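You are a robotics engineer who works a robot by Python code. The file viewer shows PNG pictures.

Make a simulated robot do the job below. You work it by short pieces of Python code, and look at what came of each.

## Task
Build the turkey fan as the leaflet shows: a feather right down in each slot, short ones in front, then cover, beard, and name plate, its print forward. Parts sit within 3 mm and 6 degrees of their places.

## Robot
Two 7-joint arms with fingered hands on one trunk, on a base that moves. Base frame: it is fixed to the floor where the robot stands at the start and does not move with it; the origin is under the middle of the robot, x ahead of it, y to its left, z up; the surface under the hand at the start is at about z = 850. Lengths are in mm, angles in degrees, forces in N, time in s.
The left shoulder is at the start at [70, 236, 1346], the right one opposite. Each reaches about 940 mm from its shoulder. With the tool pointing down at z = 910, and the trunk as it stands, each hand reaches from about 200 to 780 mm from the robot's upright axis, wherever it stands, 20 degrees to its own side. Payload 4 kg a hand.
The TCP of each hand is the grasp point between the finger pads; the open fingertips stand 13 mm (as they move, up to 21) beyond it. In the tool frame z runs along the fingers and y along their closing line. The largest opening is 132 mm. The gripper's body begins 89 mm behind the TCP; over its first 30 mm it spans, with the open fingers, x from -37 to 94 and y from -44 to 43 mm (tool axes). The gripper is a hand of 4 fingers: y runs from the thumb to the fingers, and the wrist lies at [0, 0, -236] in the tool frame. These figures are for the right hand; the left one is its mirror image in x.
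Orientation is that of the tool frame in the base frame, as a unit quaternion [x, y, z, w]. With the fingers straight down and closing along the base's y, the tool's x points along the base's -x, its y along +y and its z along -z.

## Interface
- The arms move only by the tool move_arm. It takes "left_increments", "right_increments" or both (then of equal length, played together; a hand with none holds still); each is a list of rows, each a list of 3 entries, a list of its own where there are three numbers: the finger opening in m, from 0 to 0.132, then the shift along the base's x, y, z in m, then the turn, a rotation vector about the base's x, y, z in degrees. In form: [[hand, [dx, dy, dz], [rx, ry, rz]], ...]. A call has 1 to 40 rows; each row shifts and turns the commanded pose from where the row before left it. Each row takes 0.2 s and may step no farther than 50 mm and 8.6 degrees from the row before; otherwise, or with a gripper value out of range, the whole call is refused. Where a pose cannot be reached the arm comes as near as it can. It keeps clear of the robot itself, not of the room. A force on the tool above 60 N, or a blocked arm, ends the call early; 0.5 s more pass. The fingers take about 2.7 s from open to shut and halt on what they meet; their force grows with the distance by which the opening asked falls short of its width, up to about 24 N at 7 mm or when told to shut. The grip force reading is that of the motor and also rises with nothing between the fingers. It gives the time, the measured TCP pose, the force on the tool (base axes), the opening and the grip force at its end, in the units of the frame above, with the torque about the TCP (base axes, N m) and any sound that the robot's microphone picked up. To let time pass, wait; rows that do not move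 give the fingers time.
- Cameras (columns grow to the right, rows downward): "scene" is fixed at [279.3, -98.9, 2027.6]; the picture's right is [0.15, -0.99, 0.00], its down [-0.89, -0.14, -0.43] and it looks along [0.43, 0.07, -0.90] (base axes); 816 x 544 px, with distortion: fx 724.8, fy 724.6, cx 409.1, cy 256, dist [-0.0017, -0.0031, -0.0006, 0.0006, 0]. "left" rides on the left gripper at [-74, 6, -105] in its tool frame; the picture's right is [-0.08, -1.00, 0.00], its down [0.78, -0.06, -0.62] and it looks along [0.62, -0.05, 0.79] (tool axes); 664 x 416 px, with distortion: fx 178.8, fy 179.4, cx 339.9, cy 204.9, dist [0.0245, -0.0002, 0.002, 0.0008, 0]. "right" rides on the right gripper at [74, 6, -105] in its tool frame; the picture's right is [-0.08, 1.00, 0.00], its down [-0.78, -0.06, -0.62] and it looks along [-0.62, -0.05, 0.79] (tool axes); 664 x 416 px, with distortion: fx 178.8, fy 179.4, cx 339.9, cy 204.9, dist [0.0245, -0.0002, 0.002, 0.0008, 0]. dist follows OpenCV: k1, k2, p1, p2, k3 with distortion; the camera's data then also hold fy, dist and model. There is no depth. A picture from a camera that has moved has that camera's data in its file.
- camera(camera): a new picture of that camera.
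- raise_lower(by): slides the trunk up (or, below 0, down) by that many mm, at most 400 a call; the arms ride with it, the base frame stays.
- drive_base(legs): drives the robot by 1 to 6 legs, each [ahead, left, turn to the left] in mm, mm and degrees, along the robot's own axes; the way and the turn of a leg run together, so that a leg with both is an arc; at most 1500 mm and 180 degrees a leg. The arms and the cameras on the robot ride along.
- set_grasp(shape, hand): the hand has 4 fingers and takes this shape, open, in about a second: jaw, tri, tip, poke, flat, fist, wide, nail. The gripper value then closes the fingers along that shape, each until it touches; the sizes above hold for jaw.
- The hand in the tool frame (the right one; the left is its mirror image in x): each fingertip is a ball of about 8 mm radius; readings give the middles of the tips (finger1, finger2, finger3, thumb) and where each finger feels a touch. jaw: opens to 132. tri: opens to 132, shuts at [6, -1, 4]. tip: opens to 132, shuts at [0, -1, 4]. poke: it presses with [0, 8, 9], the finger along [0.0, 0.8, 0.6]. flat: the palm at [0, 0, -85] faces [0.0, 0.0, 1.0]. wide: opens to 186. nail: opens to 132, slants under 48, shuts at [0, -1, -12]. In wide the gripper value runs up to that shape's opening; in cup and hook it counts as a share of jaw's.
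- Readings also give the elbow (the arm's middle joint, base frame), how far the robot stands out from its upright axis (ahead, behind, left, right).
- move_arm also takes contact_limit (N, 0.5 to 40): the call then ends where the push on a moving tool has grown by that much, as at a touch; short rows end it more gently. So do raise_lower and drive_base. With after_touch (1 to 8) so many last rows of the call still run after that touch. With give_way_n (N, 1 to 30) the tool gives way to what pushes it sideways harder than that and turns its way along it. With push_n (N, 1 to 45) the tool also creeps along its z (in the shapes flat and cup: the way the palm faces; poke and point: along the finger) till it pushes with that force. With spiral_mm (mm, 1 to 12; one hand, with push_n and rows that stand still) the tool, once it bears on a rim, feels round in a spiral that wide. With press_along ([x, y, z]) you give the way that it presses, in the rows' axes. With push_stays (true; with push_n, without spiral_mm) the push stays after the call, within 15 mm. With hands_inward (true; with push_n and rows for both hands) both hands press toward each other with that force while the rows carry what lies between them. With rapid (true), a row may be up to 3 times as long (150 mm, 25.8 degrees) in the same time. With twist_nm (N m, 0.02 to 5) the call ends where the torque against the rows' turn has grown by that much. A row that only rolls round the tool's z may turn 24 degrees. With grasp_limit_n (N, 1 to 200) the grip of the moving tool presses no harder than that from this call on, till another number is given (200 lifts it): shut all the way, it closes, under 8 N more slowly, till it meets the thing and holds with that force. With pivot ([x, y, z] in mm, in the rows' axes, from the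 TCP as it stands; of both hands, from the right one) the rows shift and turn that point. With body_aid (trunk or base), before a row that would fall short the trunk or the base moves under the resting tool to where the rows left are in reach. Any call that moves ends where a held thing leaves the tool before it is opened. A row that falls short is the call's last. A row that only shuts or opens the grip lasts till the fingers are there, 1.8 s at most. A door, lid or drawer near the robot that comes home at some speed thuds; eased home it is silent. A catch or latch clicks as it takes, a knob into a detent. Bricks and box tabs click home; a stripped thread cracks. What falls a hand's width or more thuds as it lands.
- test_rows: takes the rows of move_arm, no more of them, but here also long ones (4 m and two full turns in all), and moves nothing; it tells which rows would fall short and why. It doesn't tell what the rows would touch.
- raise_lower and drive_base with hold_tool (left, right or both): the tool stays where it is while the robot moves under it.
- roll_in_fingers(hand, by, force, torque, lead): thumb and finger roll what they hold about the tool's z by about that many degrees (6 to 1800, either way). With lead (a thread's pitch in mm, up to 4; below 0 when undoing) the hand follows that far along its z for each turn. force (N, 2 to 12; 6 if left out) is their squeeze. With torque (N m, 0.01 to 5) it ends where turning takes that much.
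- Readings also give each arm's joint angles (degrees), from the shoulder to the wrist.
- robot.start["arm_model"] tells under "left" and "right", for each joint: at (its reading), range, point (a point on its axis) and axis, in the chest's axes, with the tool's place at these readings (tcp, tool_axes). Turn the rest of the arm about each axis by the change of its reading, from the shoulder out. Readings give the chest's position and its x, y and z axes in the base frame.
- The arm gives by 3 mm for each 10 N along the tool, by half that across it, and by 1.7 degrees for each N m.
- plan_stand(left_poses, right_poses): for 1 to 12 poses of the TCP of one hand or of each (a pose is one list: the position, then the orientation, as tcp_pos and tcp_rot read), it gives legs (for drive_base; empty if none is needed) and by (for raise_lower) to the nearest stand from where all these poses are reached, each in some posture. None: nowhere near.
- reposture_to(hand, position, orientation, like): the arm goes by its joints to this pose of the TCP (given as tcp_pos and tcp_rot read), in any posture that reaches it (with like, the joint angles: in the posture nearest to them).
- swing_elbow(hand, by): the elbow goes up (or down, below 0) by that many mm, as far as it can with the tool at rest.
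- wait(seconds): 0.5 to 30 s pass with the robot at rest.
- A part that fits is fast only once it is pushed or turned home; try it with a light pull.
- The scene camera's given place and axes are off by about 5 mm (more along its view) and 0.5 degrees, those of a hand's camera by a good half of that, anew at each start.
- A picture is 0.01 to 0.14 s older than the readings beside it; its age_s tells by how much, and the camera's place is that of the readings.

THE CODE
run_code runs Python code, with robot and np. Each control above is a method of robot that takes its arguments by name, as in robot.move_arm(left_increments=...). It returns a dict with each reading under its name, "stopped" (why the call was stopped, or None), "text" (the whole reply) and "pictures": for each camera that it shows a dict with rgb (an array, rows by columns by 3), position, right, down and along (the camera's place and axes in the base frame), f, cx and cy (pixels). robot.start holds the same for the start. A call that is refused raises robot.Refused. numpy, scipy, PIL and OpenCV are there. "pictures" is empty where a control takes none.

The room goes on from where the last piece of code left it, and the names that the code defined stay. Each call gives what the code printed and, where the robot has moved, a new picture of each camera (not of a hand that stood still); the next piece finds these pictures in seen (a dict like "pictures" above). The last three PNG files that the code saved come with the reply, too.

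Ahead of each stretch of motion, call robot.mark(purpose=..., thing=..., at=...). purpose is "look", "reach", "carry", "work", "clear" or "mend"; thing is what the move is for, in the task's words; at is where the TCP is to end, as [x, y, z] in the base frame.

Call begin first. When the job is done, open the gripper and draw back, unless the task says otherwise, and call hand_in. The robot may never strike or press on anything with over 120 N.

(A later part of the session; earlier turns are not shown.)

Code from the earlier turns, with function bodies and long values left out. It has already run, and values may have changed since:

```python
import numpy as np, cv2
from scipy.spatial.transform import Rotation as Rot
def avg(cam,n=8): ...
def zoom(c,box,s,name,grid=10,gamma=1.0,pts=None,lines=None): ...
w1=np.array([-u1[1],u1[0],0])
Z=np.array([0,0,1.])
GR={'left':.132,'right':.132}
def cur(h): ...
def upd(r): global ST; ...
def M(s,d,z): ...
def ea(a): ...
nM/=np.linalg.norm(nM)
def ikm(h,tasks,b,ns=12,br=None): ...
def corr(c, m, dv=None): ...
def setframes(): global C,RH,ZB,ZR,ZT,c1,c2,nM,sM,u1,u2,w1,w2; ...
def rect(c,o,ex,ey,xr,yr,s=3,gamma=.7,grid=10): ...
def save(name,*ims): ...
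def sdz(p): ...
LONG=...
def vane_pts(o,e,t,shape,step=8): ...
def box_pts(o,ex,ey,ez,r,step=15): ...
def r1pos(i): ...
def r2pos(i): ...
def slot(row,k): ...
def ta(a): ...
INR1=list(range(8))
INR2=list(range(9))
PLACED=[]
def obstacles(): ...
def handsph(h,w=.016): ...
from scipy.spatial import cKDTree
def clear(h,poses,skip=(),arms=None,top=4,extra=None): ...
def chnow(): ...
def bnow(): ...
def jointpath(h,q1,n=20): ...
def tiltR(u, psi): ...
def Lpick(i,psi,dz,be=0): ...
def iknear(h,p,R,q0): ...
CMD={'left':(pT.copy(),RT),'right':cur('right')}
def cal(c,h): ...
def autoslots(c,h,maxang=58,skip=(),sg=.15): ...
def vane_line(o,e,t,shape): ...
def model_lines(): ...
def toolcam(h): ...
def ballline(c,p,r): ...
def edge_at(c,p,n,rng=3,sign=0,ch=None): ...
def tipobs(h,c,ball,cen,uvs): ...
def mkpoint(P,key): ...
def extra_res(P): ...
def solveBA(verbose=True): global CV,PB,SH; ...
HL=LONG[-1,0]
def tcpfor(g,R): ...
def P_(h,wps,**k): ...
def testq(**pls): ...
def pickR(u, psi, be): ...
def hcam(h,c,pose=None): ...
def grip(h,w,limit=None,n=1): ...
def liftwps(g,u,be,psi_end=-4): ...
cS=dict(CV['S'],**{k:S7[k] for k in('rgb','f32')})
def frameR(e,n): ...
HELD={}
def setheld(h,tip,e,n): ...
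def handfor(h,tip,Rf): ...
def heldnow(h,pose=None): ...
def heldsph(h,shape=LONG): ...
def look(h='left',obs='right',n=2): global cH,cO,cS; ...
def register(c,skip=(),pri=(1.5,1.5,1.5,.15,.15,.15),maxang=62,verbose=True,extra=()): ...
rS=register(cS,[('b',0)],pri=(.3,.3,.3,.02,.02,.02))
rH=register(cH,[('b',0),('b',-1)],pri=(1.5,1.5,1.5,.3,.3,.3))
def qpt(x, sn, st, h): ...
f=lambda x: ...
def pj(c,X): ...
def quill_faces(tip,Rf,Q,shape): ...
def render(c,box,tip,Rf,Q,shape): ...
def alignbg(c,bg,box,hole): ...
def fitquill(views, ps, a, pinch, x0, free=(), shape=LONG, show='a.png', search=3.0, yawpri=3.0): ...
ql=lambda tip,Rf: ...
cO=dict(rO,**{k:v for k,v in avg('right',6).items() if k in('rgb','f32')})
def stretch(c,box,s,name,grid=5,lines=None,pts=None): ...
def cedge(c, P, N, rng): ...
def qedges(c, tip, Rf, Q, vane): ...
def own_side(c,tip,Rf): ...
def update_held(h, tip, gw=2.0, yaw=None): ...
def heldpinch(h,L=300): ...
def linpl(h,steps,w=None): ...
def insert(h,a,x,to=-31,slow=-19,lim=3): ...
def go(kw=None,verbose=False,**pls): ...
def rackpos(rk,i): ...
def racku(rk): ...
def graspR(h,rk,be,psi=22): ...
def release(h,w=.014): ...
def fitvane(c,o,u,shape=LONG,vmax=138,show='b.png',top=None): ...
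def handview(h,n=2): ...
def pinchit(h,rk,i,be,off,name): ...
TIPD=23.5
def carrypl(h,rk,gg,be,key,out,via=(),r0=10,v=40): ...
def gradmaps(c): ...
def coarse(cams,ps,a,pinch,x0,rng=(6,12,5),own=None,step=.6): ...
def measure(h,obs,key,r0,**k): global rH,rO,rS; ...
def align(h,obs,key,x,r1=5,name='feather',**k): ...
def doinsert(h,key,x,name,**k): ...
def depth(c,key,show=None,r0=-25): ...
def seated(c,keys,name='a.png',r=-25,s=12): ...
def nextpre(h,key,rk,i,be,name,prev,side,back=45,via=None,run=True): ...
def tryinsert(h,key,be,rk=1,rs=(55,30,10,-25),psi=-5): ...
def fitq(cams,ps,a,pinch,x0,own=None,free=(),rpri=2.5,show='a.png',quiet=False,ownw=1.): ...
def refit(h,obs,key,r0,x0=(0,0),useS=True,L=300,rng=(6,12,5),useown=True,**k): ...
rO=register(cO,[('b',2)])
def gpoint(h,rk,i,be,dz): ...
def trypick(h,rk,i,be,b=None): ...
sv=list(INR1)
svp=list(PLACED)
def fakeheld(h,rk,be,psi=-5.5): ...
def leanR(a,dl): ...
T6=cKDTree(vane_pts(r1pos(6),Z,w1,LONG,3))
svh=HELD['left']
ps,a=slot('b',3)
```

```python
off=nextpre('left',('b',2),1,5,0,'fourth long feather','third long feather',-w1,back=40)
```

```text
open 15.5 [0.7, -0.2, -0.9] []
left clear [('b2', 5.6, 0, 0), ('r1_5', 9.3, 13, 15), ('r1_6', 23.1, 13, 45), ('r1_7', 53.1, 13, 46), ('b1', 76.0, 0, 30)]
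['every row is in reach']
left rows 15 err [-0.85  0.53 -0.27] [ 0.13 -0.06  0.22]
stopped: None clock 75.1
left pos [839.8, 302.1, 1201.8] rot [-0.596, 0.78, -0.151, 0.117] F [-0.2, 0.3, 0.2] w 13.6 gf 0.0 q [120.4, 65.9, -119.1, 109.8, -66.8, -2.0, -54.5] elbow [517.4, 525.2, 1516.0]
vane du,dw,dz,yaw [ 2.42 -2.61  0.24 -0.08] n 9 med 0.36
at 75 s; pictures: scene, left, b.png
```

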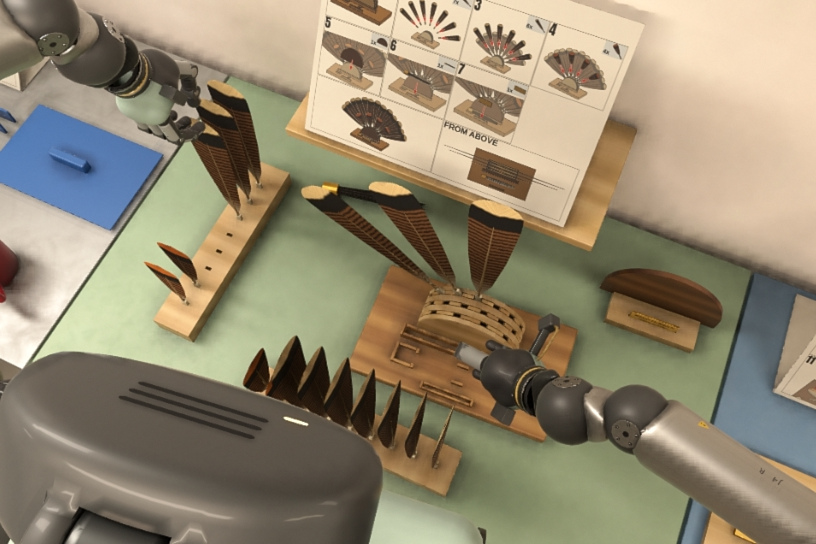

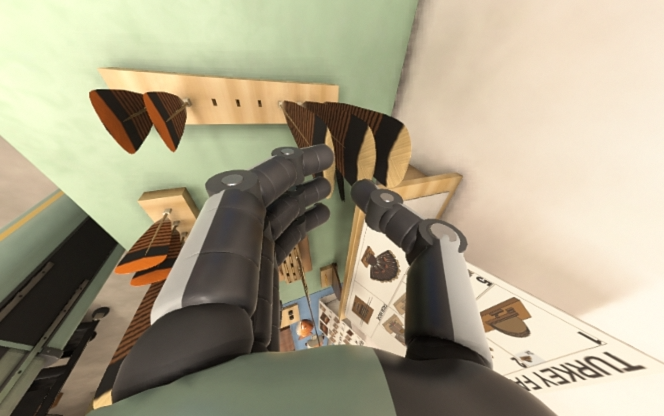

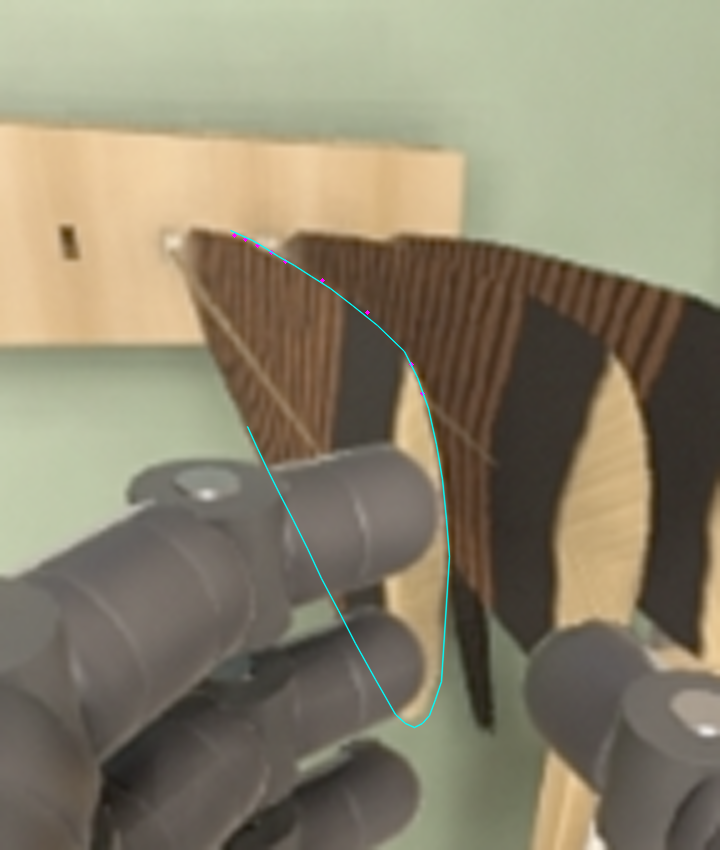

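```python
NAT=-5.6
def pinchit(h,rk,i,be,off,name):
    Rg=graspR(h,rk,be);gg=gpoint(h,rk,i,be,-19)+off*[1,1,0]
    robot.mark(purpose='reach',thing=name,at=tcpfor(gg,Rg).tolist())
    p0=CMD[h][0];tg=tcpfor(gg,Rg);mid=np.r_[tg[:2],p0[2]-7]
    r=go({'contact_limit':3},**{h:P_(h,[(mid,Rg),(tg,Rg)],v=5,blend=3,acc=.5)})
    if r['stopped']:return None
    r=upd(robot.move_arm(**{h+'_increments':[[0,[0,0,0],[0,0,0]]]},grasp_limit_n=15));GR[h]=0
    print('grip',r[h+'_grip_width'],r[h+'_gripper_force'],r.get(h+'_touch'))
    R4=pickR(racku(rk),NAT,be);p4=tcpfor(gg,R4);tip=rackpos(rk,i)+off*[1,1,0]-Z*TIPD
    HELD[h]=(R4.inv().apply(tip-p4),R4.inv()*frameR(Z,racku(rk)))
    (INR1 if rk==1 else INR2).remove(i)
    return gg
def carry2(h,rk,gg,be,via,v=40,last=22):
    u=racku(rk);W=liftwps(gg,u,be,-5)[:3];tip0,Rf0=heldnow(h,W[-1])
    W+=[handfor(h,tip0+Z*22-u*6,Rf0)]+[handfor(h,*x) for x in via];n=len(W)
    return P_(h,W,v=[10,10,14,22]+[v]*(n-5)+[last],w=6,blend=[4,5,7,11]+[50]*(n-6)+[20],acc=1.5)
gg=pinchit('left',1,5,0,off*.65,'fourth long feather')
ps,a=slot('b',3)
via=[(M(370,5,930),leanR(14,3)),(M(240,-8,935),leanR(42,5)),(ps+ea(a)*45,leanR(a-2,6)),(ps+ea(a)*12,leanR(a,3.5))]
pl=carry2('left',1,gg,0,via)
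clear('left',pl[5:],extra=heldsph('left'),top=7)
ok=testq(left=pl)
```

```text
left rows 8 err [-1.22 -0.82  0.13] [ 0.1  -0.06  0.38]
stopped: None clock 77.0
left pos [840.5, 298.7, 1165.2] rot [-0.597, 0.779, -0.151, 0.117] F [-0.8, -0.3, 0.1] w 13.6 gf 0.1 q [117.7, 65.2, -122.5, 109.5, -61.5, -4.7, -54.7] elbow [520.6, 521.3, 1508.7]
grip 0.4 15.4 [[-23.7, -0.4, 7.7], [0.2, 1.5, 7.9], [22.7, 0.8, 7.9], [0.5, -4.7, 1.6]]
left clear [('rack1', 8.1, 0, 207), ('hub', 11.3, 14, 207), ('r1_6', 13.2, 0, 49), ('b2', 28.7, 14, 70), ('r1_7', 36.8, 0, 53), ('r1_1', 49.9, 12, 9), ('base', 51.2, 14, 207)]
['every row is in reach']
at 78 s; pictures: scene, left
```

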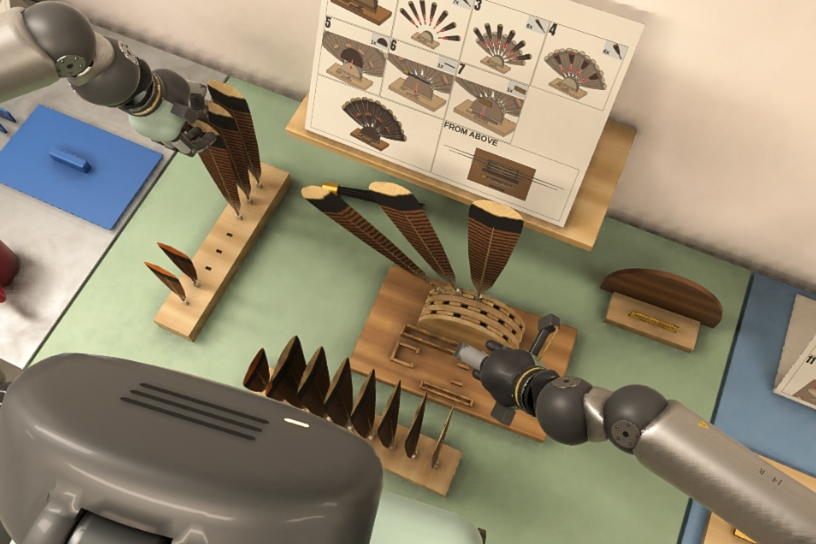

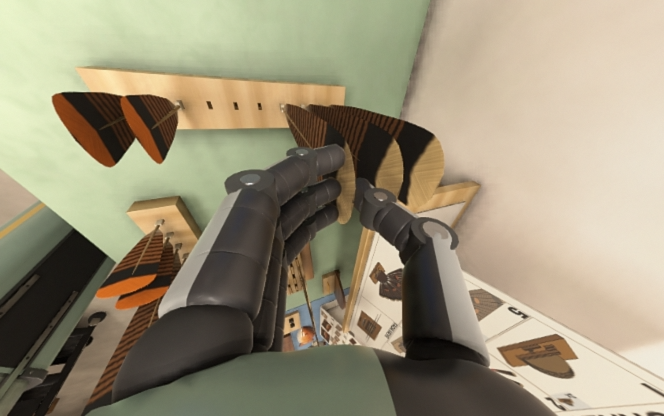

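```python
robot.mark(purpose='carry',thing='fourth long feather',at=pl[-1][0].tolist())
go(left=pl)
x,(tip,Rf)=measure('left','right',('b',3),12,x0=(0,0),rng=(7,10,5))
zoom(rH,(335,80,385,130),16,'c.png',5,gamma=.6)
```

```text
left rows 19 err [-1.42  1.83 -0.1 ] [ 0.17  0.07 -0.1 ]
stopped: None clock 82.6
left pos [771.0, 224.3, 1062.8] rot [-0.523, 0.662, -0.325, -0.428] F [-0.5, 0.5, 0.3] w 0.3 gf 14.7 q [78.5, 58.7, -112.6, 71.5, -35.4, 67.1, -64.9] elbow [557.6, 494.4, 1390.4]
reg n 10 corr [-0.14  1.   -0.95  0.07  0.04 -0.04] med 0.16 max 0.45
reg n 3 corr [-0.54 -0.06 -0.11 -0.   -0.13 -0.08] med 0.08 max 0.12
coarse [-4.   9.8 14.2] 143
quill t,d,r,yaw [-4.05  8.74 14.13 -0.12] +- [2.61 1.   2.49 1.4 ]
 cam 0 0.0 0.1 -0.0 0.1 0.1 0.2 -0.8
 cam 1 -0.0 -0.1 -0.0 -0.2 -0.4 -0.1 0.1 0.4
 cam 2
at 83 s; pictures: scene, left, a.png, c.png
```

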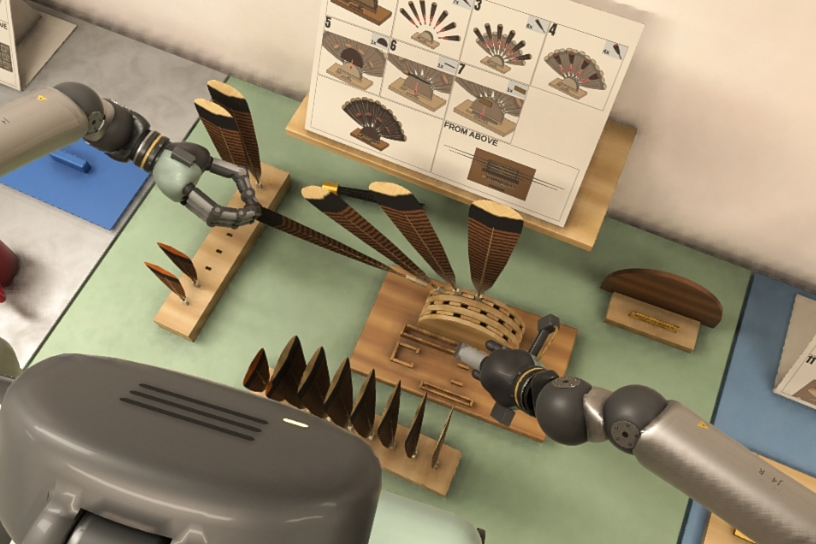

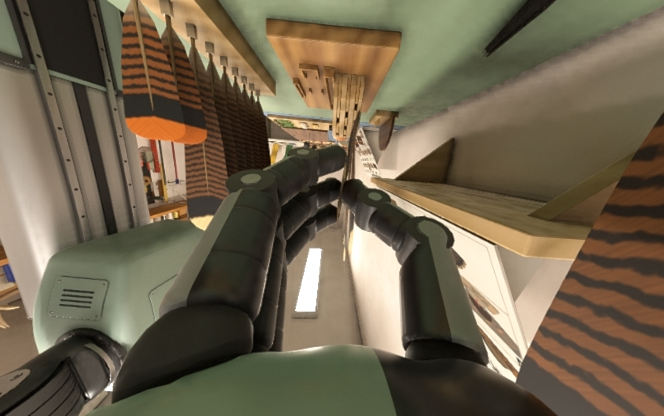

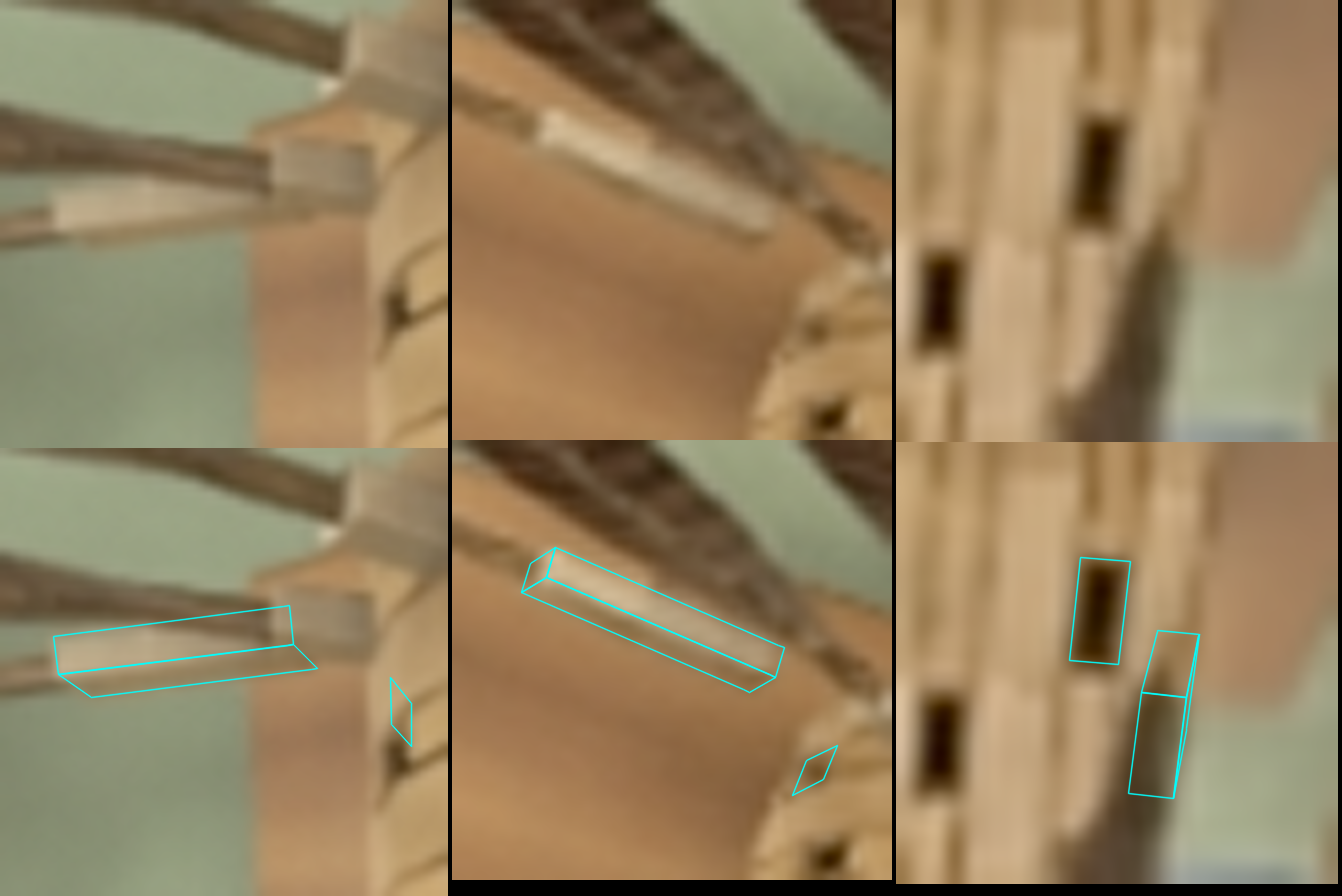

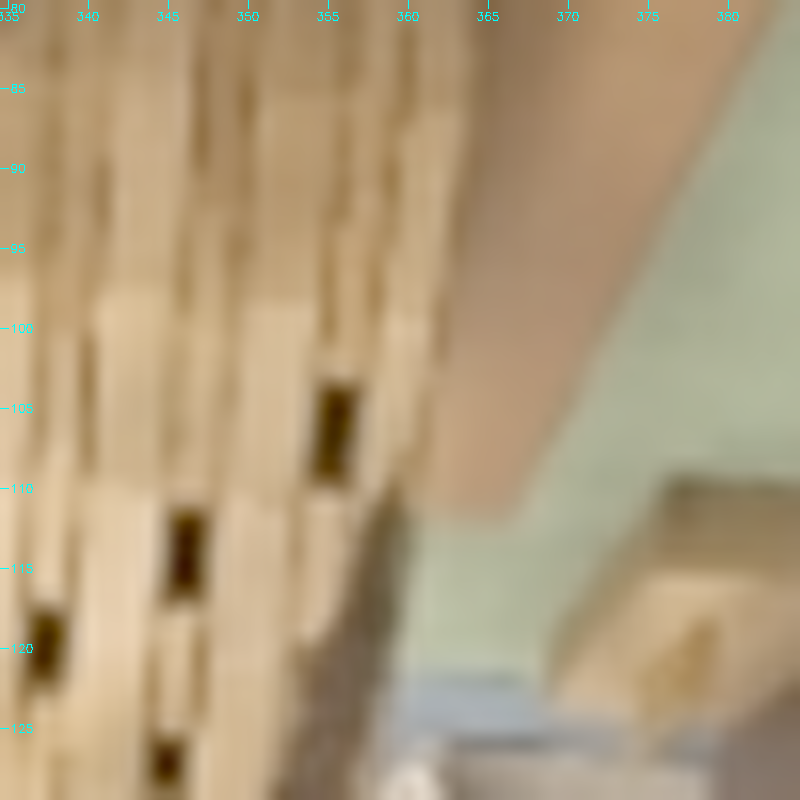

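```python
def align(h,obs,key,x,r1=5,name='feather',lean=0,L=300,**k):
    ps,a=slot(*key);Rs=leanR(a,lean)
    update_held(h,ps+ta(a)*x[0]+nM*x[1]+ea(a)*x[2])
    pl=P_(h,[handfor(h,ps+ea(a)*max(r1+.1,(x[2]+r1)/2),Rs),handfor(h,ps+ea(a)*r1,Rs)],v=5,w=.8,blend=2,acc=1)
    clear(h,pl,top=3)
    robot.mark(purpose='carry',thing=name+' into its slot',at=pl[-1][0].tolist())
    go(**{h:pl});return measure(h,obs,key,r1,rng=(3,4,3),**k)
x,(tip,Rf)=align('left','right',('b',3),[-4.4,8.6,14],r1=5.5,name='fourth long feather',lean=3.2)
zoom(rH,(340,88,375,125),22,'c.png',5,gamma=.6)
```

```text
left clear [('r1_6', 24.0, 4, 59), ('shelf', 51.1, 5, 56), ('r1_1', 52.3, 0, 9)]
left rows 5 err [-0.64  1.29 -0.83] [ 0.12  0.03 -0.07]
stopped: None clock 84.0
left pos [772.1, 216.5, 1058.9] rot [-0.518, 0.67, -0.31, -0.432] F [-0.1, 0.2, 0.4] w 0.4 gf 14.9 q [79.8, 56.0, -114.8, 69.7, -36.5, 68.2, -65.6] elbow [568.0, 484.3, 1387.1]
reg n 10 corr [-0.31  1.08 -1.01  0.06  0.01  0.05] med 0.14 max 0.68
reg n 3 corr [-0.77 -0.11  0.21  0.02 -0.21 -0.12] med 0.12 max 0.24
coarse [-1.2 -2.2  7. ] 159
quill t,d,r,yaw [ 1.21 -2.58  7.   -1.47] +- [2.09 0.7  2.5  1.43]
 cam 0 -0.3 -0.1 -0.2 0.1 0.0 -0.0 -0.1
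 cam 1 -0.0 0.1 0.1 0.2 0.1
 cam 2
at 84 s; pictures: scene, left, a.png, c.png
```

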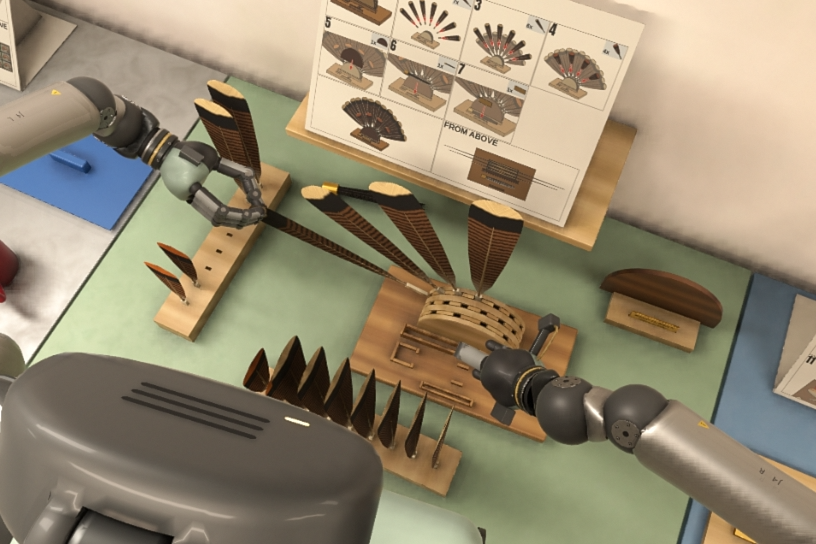

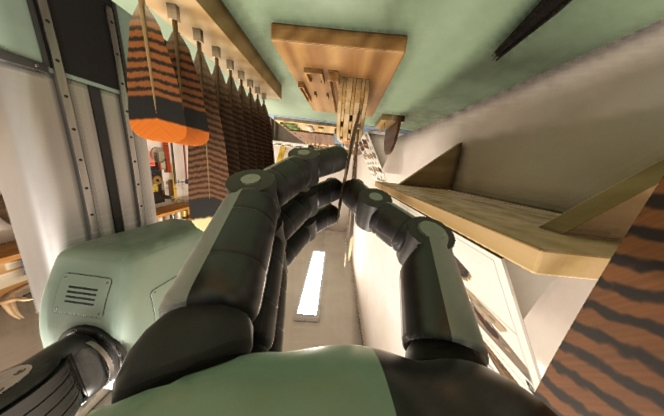

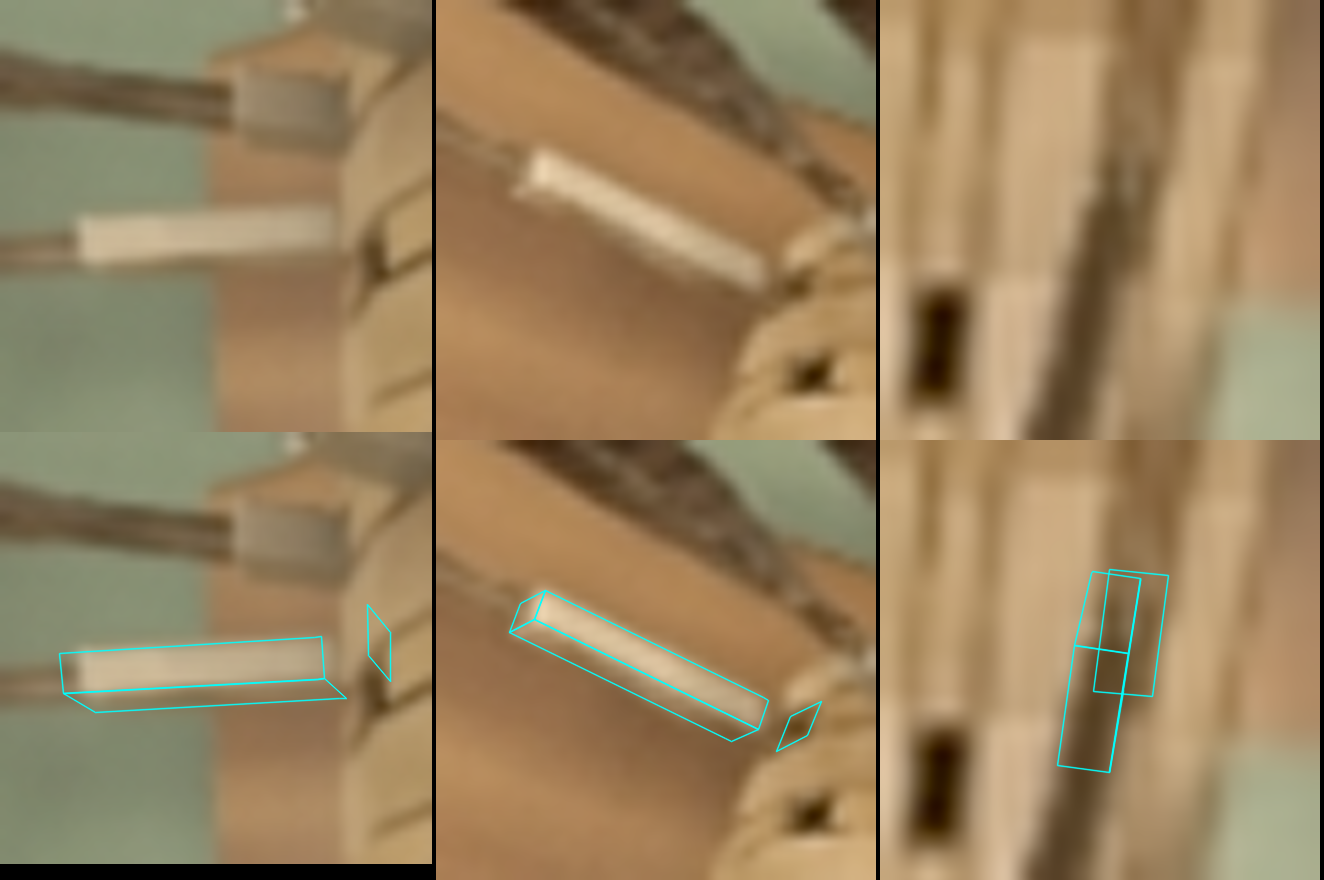

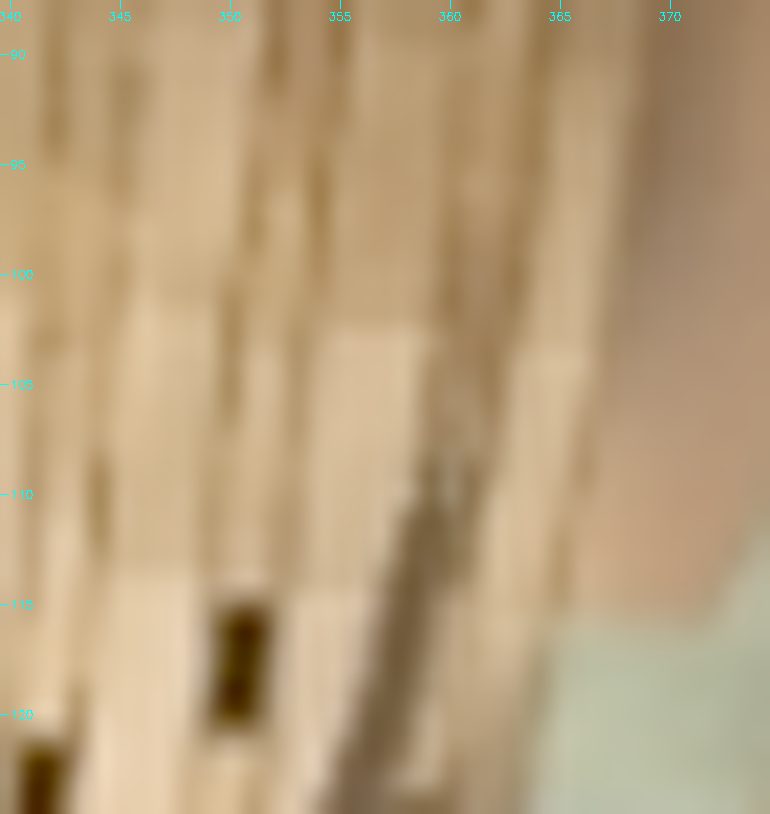

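```python
def qedges(c,tip,Rf,Q,vane):
    v=Rf.inv().apply(c['position']-tip-Rf.apply([0,0,20]));a,b,L=Q['th']/2,Q['w']/2,Q['L'];sn,st=np.sign(v[0]),np.sign(v[1]);E=[]
    sc=c['f']/np.linalg.norm(v);vh=v/np.linalg.norm(v);hz=np.hypot(vh[0],vh[1])
    wn=abs(vh[0])/hz*2*b*sc;wt=abs(vh[1])/hz*2*a*sc
    cs=[(sn,-st),(-sn,st)]+([(sn,st)] if min(wn,wt)>1.8 else [])
    for p,q in cs:
        for h in(3,11,19,27):E.append(((p,q,h/40),(p,q,(h+8)/40),1,'long'))
    if wn>3:E+=[((sn,-.7,0),(sn,.7,0),.7,'end'),((sn,-.8,1),(sn,.8,1),.5,'end')]
    if wt>2.2:E+=[((-.6,st,0),(.6,st,0),.7,'end'),((-.6,st,1),(.6,st,1),.6,'end')]
    return E
ps,a=slot('b',3)
cc=avg('left',6);rH.update(rgb=cc['rgb'],f32=cc['f32'])
x,_=fitq([rO,rS],ps,a,heldpinch('left'),[4,-1.5,5.5,0],own=rH,ownw=0)
stretch(rH,(350,96,370,120),36,'c.png',2)
```

```text
quill t,d,r,yaw [ 5.34 -1.2   5.92 -1.38] +- [0.79 0.3  0.31 1.39]
 cam 0 0.1 -0.0 0.2 0.1 0.0 -0.0 e-0.4 e0.1
 cam 1 -0.2 -0.2 -0.1 -0.0 -0.0 -0.1 0.1 0.0 0.0 0.1 e-0.0 e0.7
 cam 2
at 84 s; pictures: a.png, c.png
```

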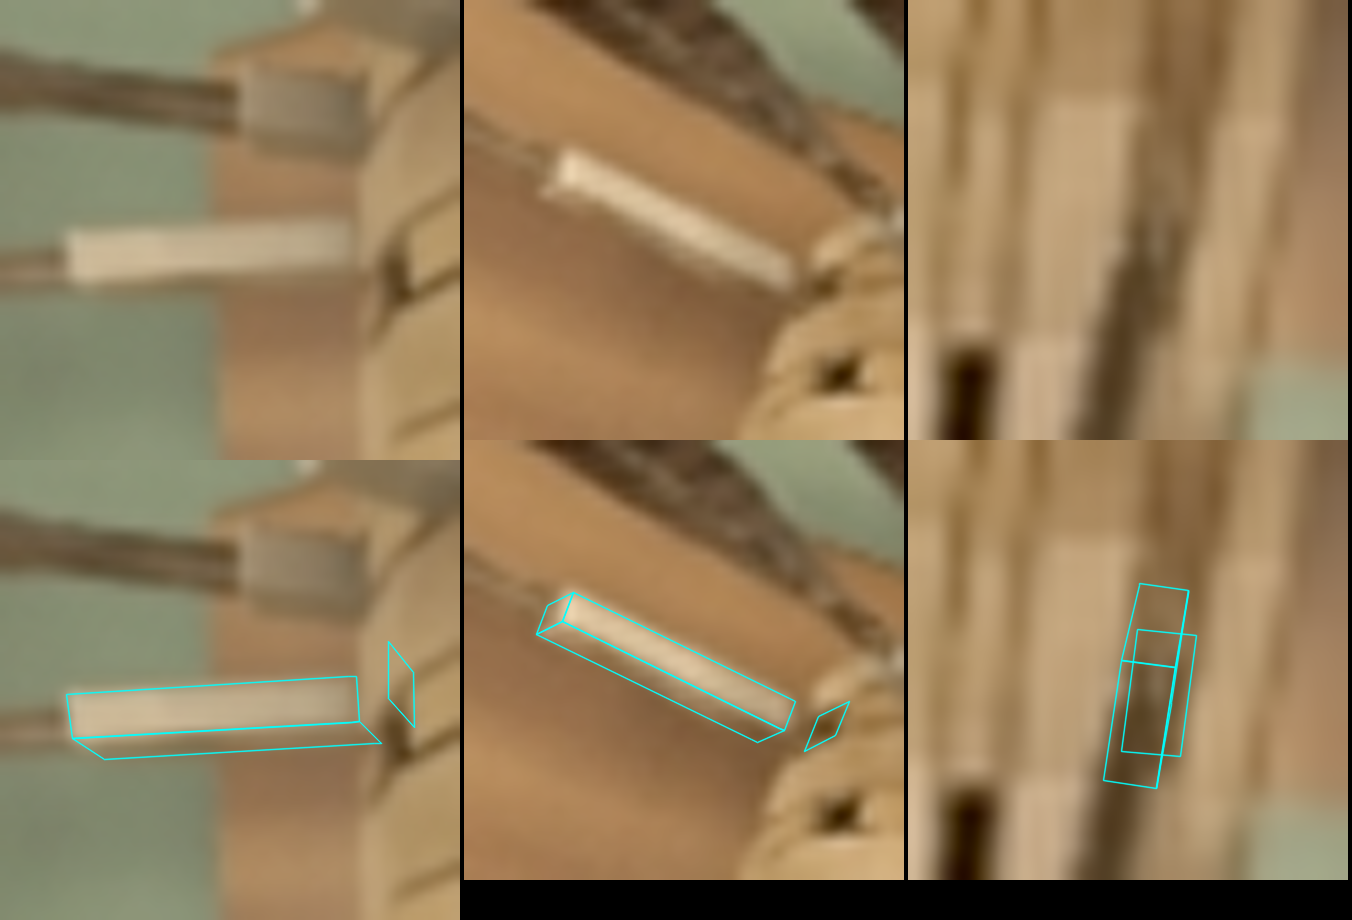

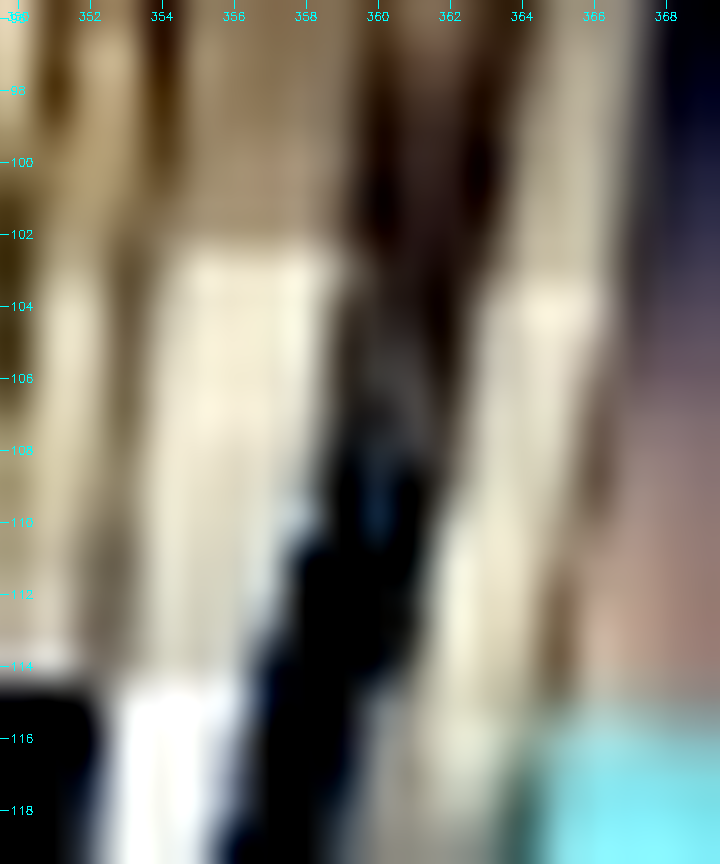

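```python
def nudge(h,obs,key,x,r1=5,name='feather',**k):
    ps,a=slot(*key);update_held(h,ps+ta(a)*x[0]+nM*x[1]+ea(a)*x[2]);d=-ta(a)*x[0]-nM*x[1]+ea(a)*(r1-x[2]);n=max(1,int(np.ceil(np.linalg.norm(d)/3)))
    pl=linpl(h,[d/n]*n);robot.mark(purpose='carry',thing=name+' into its slot',at=pl[-1][0].tolist())
    go(**{h:pl});return measure(h,obs,key,r1,rng=(2,2.4,1.5),**k)
x,_=nudge('left','right',('b',3),[5.0,-1.25,5.9],name='fourth long feather')
```

```text
left rows 2 err [-0.85  2.2  -1.18] [ 0.14  0.16 -0.16]
stopped: None clock 84.7
left pos [772.5, 214.3, 1062.7] rot [-0.518, 0.67, -0.309, -0.433] F [0.7, 0.3, 0.1] w 0.4 gf 15.0 q [80.0, 56.0, -114.4, 70.1, -36.7, 67.9, -65.2] elbow [568.4, 480.8, 1389.8]
reg n 10 corr [-0.23  0.97 -0.86  0.05  0.06  0.01] med 0.15 max 0.57
reg n 3 corr [-0.5  -0.23  0.    0.07 -0.09 -0.1 ] med 0.04 max 0.17
coarse [1.  0.6 6.2] 248
quill t,d,r,yaw [ 2.03  0.92  5.68 -1.51] +- [0.39 0.18 0.35 1.26]
 cam 0 -0.4 -0.0 -0.2 -0.1 0.0 -0.1 0.0 0.1 e-1.1 e-0.4
 cam 1 0.0 -0.0 0.0 0.0 -0.1 -0.0 0.1 0.0 0.1 0.1 e0.2 e0.2
 cam 2 e-0.2
at 85 s; pictures: scene, left, a.png
```

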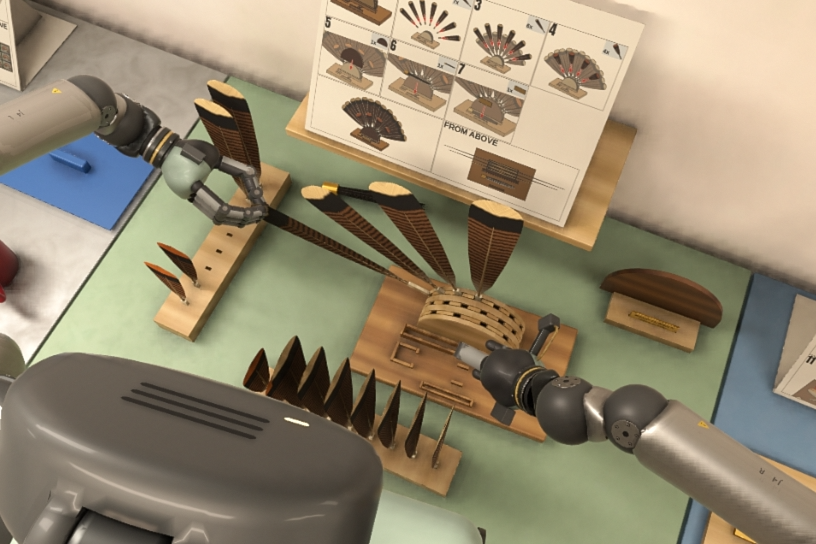

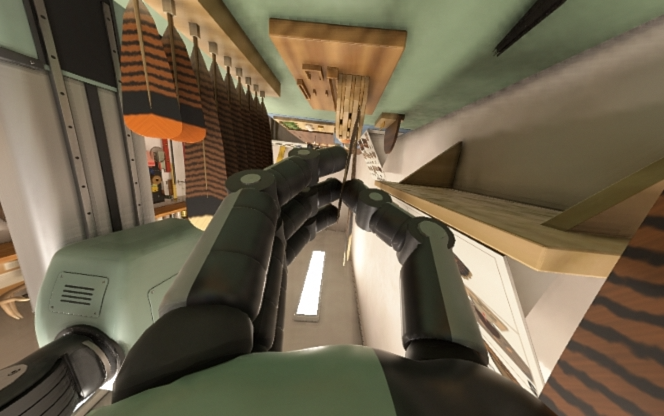

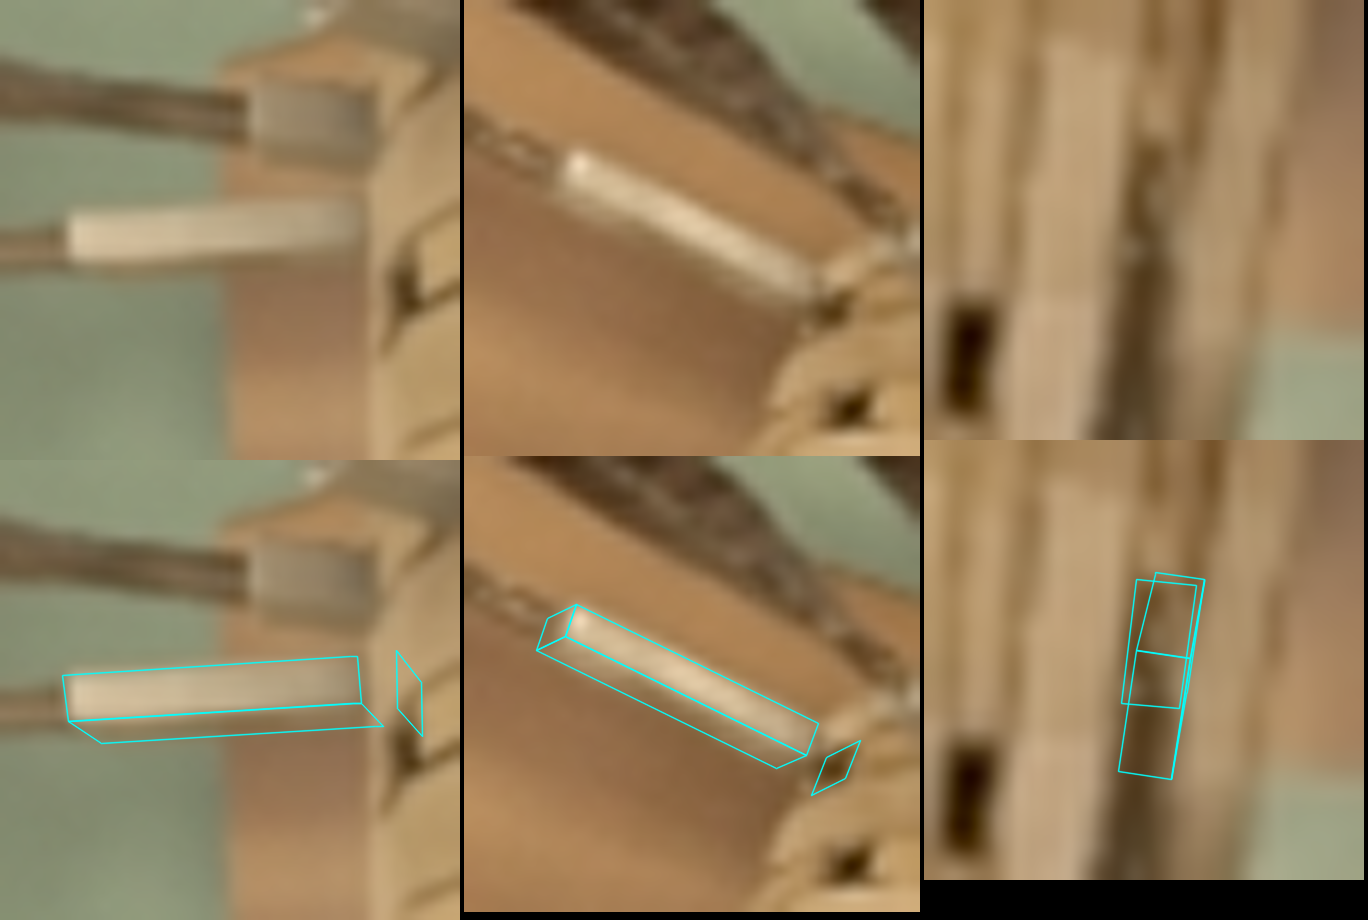

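```python
x2,_=refit('left','right',('b',3),5,rng=(2,2.4,1.5),ownw=0,show=None)
def insert_lean(h,key,x,lean,name,end=.5,lim=3):
    ps,a=slot(*key);e=ea(a);update_held(h,ps+ta(a)*x[0]+nM*x[1]+e*x[2]);tip,Rf=heldnow(h);Rs=leanR(a,end)
    out=[(*CMD[h],GR[h])];rs=[2.5,1,-1,-3.5,-7,-11,-15,-19]+list(np.arange(-20.3,-31,-1.3))
    for r_ in rs:
        k=np.clip((-r_-4)/15,0,1);R=Rot.from_rotvec((Rs*Rf.inv()).as_rotvec()*k)*Rf
        out.append((*handfor(h,ps+e*r_,R),GR[h]))
    robot.mark(purpose='work',thing=name+', down into its slot',at=out[-5][0].tolist())
    r=go({'contact_limit':lim},**{h:out});print('tip r by arm',((heldnow(h,cur(h))[0]-ps)@e).round(1));return r
r=insert_lean('left',('b',3),[1.4,.85,5.3],3.2,'fourth long feather')
look();rO=register(cO,[('b',3)]);seated(rO,[('b',1),('b',2),('b',3)],r=-24.5);seated(cS,[('b',k) for k in range(4)],'b.png',r=-24.5)
```

```text
coarse [1.  0.6 6.2] 248
quill t,d,r,yaw [ 3.41  1.4   5.6  -1.41] +- [0.76 0.29 0.28 1.27]
 cam 0 -0.2 0.1 -0.2 -0.1 0.1 -0.1 0.1 0.1 e-0.7 e0.1
 cam 1 -0.0 -0.1 0.0 0.0 -0.1 -0.1 0.1 -0.0 0.0 0.0 e0.0 e0.1
 cam 2 
left rows 17 err [2.42 6.03 3.46] [ 0.12 -0.33  0.1 ]
stopped: stopped in row 15 (left hand): the force on the tool changed by as much as was asked; the commanded pose now lies on the row's line, as far along as the tool got clock 88.4
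left pos [782.3, 186.0, 1047.8] rot [-0.504, 0.674, -0.303, -0.448] F [0.5, 0.2, 0.5] w 0.4 gf 15.3 q [77.3, 50.1, -114.1, 64.8, -35.0, 70.3, -64.7] elbow [591.5, 456.1, 1377.0]
tip r by arm -23.4
reg n 10 corr [-0.23  0.97 -0.75  0.06  0.06  0.03] med 0.17 max 0.71
depths [(('b', 1), -23.8), (('b', 2), -24.6), (('b', 3), -25.4)]
depths [(('b', 0), -25.6), (('b', 1), -18.2), (('b', 2), -21.2), (('b', 3), -24.4)]
at 88 s; pictures: scene, left, a.png, b.png
```

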